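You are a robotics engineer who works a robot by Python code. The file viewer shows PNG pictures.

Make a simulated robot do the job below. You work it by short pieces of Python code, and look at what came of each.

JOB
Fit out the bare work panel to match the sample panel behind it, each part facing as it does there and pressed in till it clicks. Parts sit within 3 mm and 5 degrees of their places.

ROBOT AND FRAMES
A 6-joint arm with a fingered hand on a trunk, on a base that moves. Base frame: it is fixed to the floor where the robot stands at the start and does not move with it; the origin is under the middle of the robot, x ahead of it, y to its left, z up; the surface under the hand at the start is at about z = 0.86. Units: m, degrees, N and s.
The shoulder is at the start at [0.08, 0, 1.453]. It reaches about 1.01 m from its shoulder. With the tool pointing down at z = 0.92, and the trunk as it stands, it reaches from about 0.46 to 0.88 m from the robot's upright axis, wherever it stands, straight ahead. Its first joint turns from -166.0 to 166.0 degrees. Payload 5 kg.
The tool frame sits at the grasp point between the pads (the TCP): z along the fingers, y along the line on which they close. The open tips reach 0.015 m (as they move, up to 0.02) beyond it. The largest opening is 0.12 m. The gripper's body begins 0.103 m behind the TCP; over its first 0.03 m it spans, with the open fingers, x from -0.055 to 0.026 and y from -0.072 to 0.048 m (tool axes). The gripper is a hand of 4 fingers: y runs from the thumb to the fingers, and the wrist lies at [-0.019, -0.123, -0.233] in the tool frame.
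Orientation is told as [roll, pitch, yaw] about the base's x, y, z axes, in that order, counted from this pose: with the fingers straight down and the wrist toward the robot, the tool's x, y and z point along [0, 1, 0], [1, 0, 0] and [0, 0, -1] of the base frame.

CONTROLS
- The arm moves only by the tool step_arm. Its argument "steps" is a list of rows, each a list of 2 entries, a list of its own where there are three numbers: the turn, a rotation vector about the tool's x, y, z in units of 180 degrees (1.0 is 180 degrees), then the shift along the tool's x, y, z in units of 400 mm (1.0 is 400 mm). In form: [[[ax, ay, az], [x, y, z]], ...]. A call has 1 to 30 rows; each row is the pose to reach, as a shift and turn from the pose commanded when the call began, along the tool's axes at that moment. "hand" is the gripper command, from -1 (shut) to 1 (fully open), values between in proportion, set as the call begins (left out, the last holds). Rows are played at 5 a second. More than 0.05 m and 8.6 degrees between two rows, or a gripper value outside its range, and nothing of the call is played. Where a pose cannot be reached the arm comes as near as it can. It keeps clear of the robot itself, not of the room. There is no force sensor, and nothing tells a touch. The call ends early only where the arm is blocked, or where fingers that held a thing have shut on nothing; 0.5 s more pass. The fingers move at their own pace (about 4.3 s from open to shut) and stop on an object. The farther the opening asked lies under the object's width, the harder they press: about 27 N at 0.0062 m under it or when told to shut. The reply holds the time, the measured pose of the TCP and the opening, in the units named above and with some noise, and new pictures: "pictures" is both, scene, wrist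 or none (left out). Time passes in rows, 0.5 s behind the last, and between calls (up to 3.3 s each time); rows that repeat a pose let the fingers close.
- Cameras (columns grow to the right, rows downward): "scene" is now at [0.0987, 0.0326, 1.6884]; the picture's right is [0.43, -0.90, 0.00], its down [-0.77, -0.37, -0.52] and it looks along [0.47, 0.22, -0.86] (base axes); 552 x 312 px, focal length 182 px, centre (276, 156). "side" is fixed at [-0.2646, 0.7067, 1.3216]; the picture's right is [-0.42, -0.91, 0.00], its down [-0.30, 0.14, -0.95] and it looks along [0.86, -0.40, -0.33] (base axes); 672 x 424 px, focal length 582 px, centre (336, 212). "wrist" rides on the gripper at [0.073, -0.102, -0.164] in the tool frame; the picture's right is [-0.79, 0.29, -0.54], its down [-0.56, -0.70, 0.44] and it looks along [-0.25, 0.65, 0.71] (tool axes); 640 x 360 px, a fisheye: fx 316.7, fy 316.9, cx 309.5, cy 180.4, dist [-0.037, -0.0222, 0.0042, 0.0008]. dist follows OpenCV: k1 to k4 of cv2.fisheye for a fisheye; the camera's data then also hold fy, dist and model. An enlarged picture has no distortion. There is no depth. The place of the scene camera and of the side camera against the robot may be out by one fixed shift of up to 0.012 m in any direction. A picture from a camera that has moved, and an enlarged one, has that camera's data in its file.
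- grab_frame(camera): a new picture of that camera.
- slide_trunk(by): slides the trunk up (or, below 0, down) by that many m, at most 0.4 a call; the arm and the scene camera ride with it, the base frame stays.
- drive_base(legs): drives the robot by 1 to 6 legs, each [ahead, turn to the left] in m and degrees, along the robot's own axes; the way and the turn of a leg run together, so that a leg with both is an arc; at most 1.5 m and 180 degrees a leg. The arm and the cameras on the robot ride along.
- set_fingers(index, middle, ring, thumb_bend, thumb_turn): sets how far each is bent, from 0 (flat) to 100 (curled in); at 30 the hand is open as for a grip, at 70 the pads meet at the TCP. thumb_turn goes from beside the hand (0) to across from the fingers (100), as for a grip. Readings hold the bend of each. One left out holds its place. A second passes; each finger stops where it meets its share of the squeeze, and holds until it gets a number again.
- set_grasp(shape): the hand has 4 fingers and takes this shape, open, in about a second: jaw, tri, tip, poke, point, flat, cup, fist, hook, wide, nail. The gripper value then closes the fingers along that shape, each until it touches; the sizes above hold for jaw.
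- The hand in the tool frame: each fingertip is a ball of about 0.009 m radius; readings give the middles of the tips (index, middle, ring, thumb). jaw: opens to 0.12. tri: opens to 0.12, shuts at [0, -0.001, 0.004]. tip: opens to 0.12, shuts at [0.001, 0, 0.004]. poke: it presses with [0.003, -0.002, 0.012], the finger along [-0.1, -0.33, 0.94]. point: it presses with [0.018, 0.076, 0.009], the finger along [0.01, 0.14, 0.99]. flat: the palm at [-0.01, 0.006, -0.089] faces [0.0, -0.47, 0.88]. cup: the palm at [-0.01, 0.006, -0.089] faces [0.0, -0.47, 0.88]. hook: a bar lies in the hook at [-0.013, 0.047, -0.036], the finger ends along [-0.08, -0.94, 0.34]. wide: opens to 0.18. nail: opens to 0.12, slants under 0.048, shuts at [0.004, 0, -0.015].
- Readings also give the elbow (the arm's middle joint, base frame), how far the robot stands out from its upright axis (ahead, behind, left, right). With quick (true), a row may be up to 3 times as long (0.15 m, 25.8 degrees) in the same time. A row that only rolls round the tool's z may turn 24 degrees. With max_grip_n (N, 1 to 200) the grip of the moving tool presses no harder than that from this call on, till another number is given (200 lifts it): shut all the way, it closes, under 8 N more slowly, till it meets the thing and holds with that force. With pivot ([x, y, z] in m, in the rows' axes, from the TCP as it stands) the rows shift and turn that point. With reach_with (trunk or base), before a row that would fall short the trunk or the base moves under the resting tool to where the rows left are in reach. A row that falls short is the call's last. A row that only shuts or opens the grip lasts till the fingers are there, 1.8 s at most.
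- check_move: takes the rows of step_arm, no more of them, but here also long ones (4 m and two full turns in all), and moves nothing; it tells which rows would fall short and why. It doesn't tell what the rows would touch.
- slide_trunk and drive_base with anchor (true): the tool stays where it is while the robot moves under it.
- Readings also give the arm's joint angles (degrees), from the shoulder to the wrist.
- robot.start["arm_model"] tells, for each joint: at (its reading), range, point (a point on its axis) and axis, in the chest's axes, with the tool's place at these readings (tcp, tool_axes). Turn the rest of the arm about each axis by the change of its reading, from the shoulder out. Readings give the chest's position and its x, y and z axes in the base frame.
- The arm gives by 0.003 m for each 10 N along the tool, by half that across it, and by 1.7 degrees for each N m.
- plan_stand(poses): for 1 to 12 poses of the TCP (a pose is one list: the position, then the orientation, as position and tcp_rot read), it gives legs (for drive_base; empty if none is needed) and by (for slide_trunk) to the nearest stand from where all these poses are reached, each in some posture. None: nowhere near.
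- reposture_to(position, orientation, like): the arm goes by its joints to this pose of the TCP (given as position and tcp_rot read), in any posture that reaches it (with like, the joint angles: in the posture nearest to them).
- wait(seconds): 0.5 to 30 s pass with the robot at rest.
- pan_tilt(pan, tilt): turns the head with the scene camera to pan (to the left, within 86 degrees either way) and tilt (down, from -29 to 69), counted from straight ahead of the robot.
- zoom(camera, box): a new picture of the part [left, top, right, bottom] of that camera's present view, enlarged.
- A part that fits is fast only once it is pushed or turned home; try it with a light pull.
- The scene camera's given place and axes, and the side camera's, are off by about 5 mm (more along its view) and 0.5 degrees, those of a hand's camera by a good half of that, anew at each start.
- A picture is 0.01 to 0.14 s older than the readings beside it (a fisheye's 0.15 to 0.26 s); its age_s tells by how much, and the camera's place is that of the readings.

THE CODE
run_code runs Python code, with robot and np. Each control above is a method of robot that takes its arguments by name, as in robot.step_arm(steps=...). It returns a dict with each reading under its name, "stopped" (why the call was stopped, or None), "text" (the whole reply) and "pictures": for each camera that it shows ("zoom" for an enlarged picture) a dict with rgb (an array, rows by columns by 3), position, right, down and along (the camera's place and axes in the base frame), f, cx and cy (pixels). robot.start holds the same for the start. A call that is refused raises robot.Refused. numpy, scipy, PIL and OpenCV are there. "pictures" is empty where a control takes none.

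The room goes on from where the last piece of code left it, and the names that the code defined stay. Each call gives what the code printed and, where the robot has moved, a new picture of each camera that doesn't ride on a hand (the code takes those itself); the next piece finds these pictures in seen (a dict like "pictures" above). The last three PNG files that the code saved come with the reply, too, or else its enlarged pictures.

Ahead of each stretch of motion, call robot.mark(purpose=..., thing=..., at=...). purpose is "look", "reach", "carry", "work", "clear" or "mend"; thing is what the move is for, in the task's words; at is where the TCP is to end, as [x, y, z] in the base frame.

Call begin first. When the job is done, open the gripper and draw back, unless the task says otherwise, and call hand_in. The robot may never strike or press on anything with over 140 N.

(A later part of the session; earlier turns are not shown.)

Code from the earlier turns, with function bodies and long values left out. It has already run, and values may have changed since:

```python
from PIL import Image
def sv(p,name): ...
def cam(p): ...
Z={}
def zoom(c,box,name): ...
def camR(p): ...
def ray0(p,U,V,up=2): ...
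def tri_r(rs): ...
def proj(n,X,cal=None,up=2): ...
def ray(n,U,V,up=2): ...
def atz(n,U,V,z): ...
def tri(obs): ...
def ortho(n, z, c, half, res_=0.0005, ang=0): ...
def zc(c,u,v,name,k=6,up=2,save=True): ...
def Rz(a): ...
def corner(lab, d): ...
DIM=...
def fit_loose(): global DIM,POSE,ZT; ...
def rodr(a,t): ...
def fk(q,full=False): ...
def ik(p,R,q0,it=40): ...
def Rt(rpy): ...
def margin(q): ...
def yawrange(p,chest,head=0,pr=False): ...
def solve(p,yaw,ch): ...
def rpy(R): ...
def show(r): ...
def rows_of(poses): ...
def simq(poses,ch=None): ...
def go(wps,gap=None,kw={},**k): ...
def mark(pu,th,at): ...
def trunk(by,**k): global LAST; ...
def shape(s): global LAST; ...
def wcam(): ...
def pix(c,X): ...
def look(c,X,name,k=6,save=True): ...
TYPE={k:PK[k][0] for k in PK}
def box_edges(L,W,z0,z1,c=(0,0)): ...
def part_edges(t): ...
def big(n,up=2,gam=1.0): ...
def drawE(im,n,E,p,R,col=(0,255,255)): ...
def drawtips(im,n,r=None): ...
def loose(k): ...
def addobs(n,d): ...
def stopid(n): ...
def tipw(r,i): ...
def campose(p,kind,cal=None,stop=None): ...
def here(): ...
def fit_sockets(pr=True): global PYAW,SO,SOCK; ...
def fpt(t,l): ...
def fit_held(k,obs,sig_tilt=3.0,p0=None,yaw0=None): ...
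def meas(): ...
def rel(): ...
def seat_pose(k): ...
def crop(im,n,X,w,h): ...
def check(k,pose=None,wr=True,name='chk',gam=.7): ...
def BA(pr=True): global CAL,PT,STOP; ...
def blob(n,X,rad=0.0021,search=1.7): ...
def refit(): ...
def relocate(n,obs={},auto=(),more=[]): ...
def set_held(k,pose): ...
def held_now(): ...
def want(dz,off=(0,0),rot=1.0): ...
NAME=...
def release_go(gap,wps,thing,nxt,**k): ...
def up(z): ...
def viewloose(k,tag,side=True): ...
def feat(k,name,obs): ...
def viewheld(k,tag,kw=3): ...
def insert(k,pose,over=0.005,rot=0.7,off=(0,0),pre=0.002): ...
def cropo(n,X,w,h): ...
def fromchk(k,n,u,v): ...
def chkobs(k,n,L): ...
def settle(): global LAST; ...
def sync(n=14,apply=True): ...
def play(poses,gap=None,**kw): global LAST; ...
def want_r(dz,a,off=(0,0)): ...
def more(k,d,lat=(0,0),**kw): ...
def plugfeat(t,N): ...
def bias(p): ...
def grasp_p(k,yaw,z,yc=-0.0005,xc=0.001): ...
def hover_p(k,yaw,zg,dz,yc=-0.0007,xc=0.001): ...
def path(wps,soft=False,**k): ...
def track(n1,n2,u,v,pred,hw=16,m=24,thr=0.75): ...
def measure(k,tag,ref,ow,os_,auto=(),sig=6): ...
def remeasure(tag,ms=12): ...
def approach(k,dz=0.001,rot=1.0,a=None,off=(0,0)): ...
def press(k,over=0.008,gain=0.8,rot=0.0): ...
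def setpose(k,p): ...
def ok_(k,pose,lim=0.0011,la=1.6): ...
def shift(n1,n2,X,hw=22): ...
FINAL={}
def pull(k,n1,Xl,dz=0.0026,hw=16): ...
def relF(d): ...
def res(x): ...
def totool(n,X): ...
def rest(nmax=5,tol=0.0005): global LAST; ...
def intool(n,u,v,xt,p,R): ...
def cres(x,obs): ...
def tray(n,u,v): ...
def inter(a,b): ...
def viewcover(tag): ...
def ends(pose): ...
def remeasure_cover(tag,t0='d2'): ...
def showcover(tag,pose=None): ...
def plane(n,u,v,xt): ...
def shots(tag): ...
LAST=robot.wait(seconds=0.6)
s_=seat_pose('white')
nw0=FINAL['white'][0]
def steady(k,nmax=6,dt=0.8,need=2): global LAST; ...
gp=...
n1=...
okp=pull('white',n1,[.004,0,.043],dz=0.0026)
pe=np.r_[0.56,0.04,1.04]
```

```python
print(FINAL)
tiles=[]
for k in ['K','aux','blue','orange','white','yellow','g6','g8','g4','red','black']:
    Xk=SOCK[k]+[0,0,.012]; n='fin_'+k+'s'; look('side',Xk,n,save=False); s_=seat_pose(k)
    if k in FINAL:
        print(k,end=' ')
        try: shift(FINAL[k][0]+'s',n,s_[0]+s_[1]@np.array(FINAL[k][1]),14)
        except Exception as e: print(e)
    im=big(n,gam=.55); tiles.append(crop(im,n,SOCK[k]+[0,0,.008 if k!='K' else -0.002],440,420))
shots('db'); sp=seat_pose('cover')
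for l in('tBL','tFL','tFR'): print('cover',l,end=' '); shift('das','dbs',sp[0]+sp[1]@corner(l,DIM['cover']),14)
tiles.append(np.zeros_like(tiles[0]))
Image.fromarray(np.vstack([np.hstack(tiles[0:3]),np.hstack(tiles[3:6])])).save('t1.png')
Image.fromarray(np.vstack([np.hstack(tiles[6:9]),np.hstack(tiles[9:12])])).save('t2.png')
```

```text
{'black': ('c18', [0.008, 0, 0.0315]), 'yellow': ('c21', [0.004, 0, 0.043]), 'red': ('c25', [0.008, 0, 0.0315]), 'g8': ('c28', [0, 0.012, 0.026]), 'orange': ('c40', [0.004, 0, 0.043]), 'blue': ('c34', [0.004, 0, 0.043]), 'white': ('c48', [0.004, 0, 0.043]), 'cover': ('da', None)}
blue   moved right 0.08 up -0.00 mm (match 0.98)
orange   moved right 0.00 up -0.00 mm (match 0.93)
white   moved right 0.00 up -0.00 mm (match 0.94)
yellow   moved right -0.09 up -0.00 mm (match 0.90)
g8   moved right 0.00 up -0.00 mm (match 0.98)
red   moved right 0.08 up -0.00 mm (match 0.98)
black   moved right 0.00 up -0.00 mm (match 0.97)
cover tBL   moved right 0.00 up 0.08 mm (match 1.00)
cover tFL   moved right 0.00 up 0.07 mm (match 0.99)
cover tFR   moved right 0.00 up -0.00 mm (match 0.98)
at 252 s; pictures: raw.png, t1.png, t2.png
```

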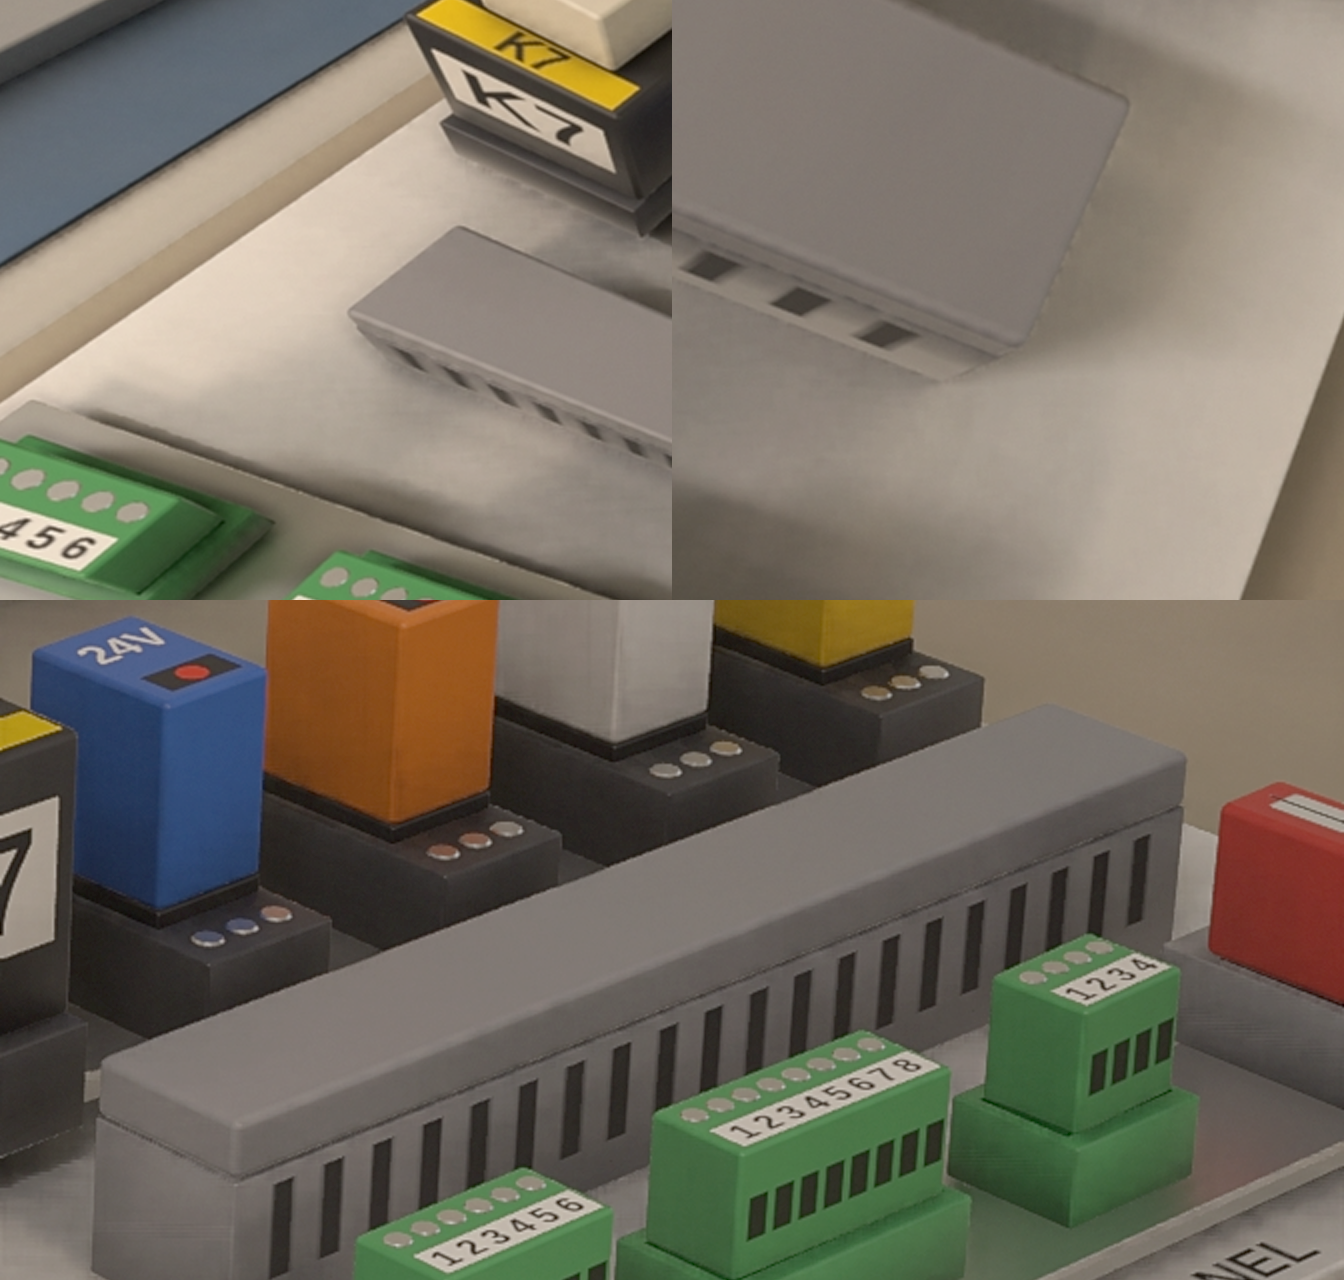

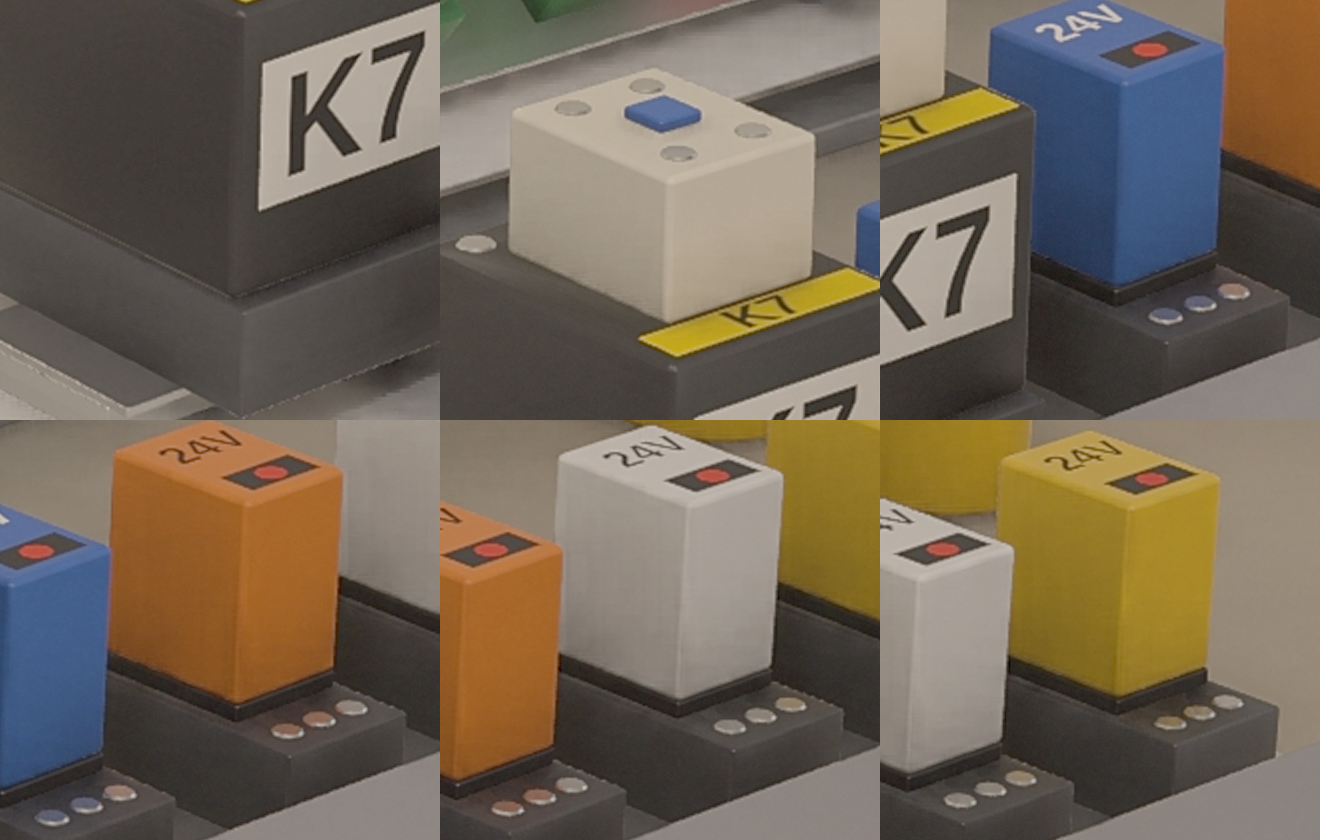

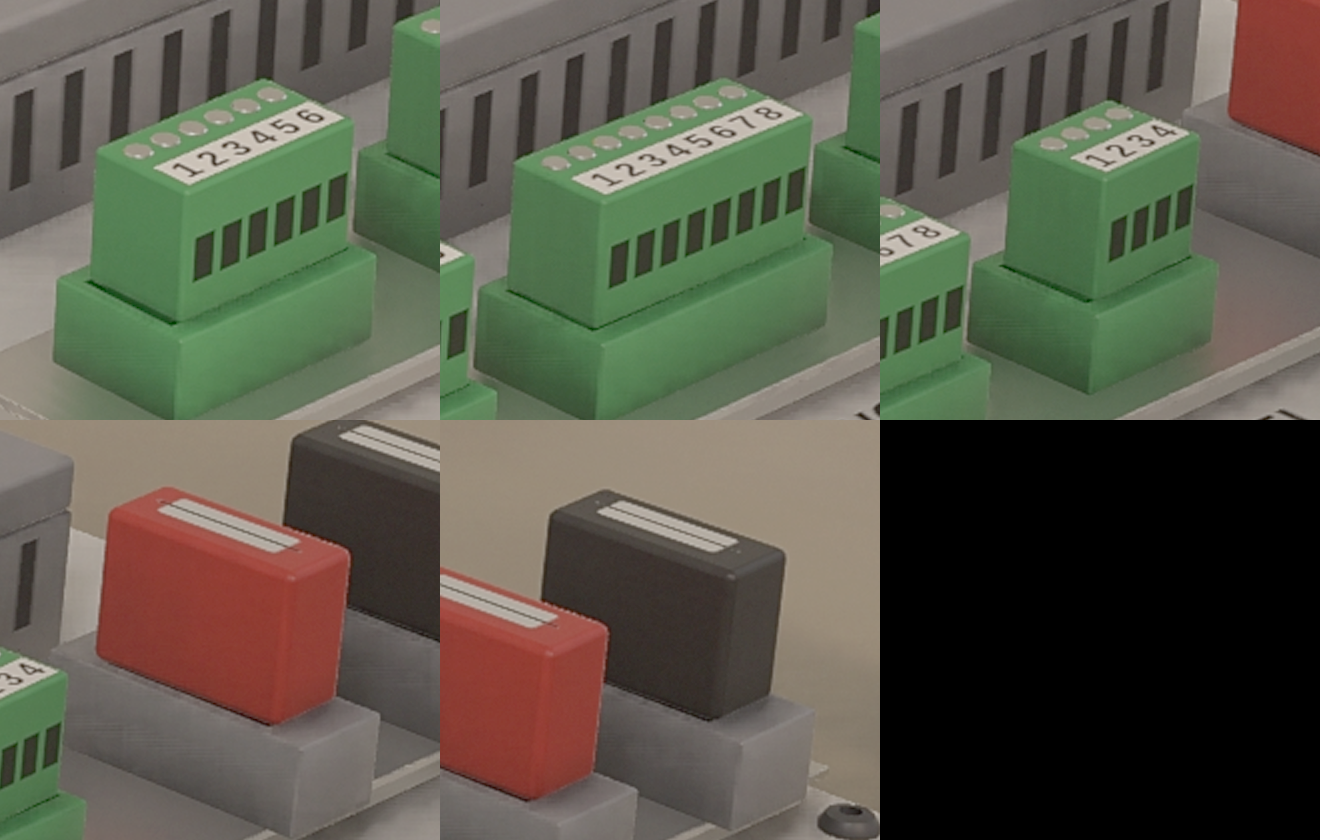

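```python
import io,contextlib
for k,Xl in (('K',[-0.0267,0.0,0.033]),('aux',[0,0,0.029]),('g4',[-0.003,0.003,0.026]),('g6',[-0.003,0.008,0.026])):
    s_=seat_pose(k); P_=s_[0]+s_[1]@np.array(Xl); out=[]
    for i in range(2,30):
        n='c%ds'%i
        if n not in Z: continue
        try:
            with contextlib.redirect_stdout(io.StringIO()): u,mx=shift(n,'fin_'+k+'s',P_,14)
            if mx>0.85: out.append((i,round(float(u),2)))
        except Exception: pass
    print(k,out)
```

```text
K [(3, -0.0), (4, -0.0), (5, -0.0), (6, 0.05), (7, 0.02), (13, 0.05), (14, 0.05), (15, 0.05), (29, -0.0)]
aux [(29, 0.06)]
g4 [(10, -1.82), (11, -0.08), (12, -0.08), (13, -0.05), (14, -0.05), (15, -0.05), (16, -0.08), (17, -0.08), (18, -0.08), (19, -0.02), (20, -0.02), (21, -0.02), (22, -0.06), (23, -0.06), (24, -0.06), (25, -0.06)]
g6 [(26, -0.01), (27, -0.01), (28, -0.01)]
at 252 s; pictures: none, as the robot has not moved
```

```python
rows=[]
for k,Xl,ids in (('aux',[0,0,0.018],(6,7)),('g6',[0,0,0.016],(14,15))):
    s_=seat_pose(k); P_=s_[0]+s_[1]@np.array(Xl); r=[]
    for n in ['c%ds'%i for i in ids]+['fin_'+k+'s']:
        im=big(n,gam=.6); drawE(im,n,part_edges(TYPE[k])[:12],*s_); r.append(crop(im,n,P_,440,400))
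    rows.append(np.hstack(r))
    for l in('tFL','bFL','tBL'):
        print(k,l,end=' '); shift('c%ds'%ids[-1],'fin_'+k+'s',s_[0]+s_[1]@corner(l,DIM[TYPE[k]]),14)
Image.fromarray(np.vstack(rows)).save('t1.png')
```

```text
aux tFL   moved right -0.67 up -4.14 mm (match 0.61)
aux bFL   moved right 0.00 up -0.00 mm (match 0.92)
aux tBL   moved right 2.95 up -4.24 mm (match 0.34)
g6 tFL   moved right -3.03 up -0.92 mm (match 0.52)
g6 bFL   moved right 0.00 up 0.29 mm (match 0.45)
g6 tBL   moved right 3.99 up -2.35 mm (match 0.33)
at 252 s; pictures: t1.png
```

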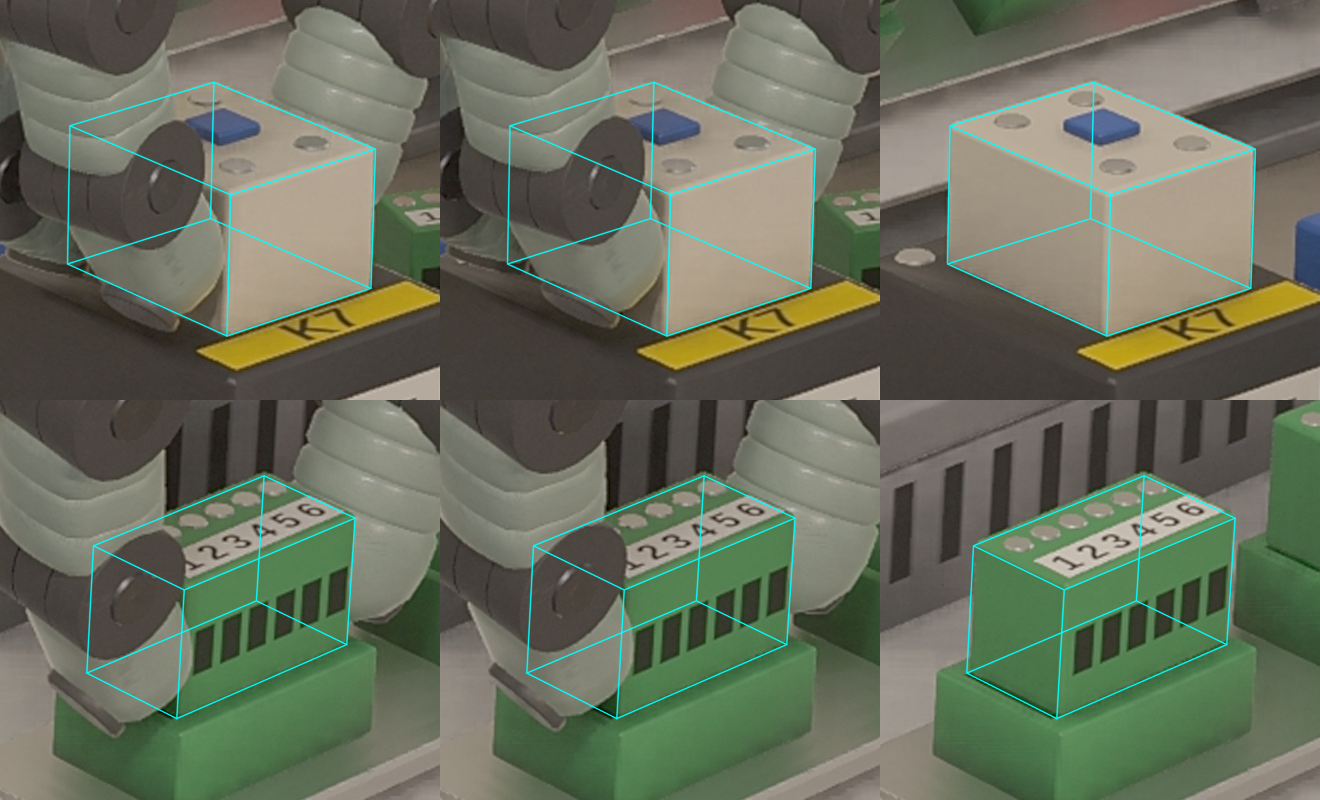

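Request:
hand_in()

```text
Handed in.
```

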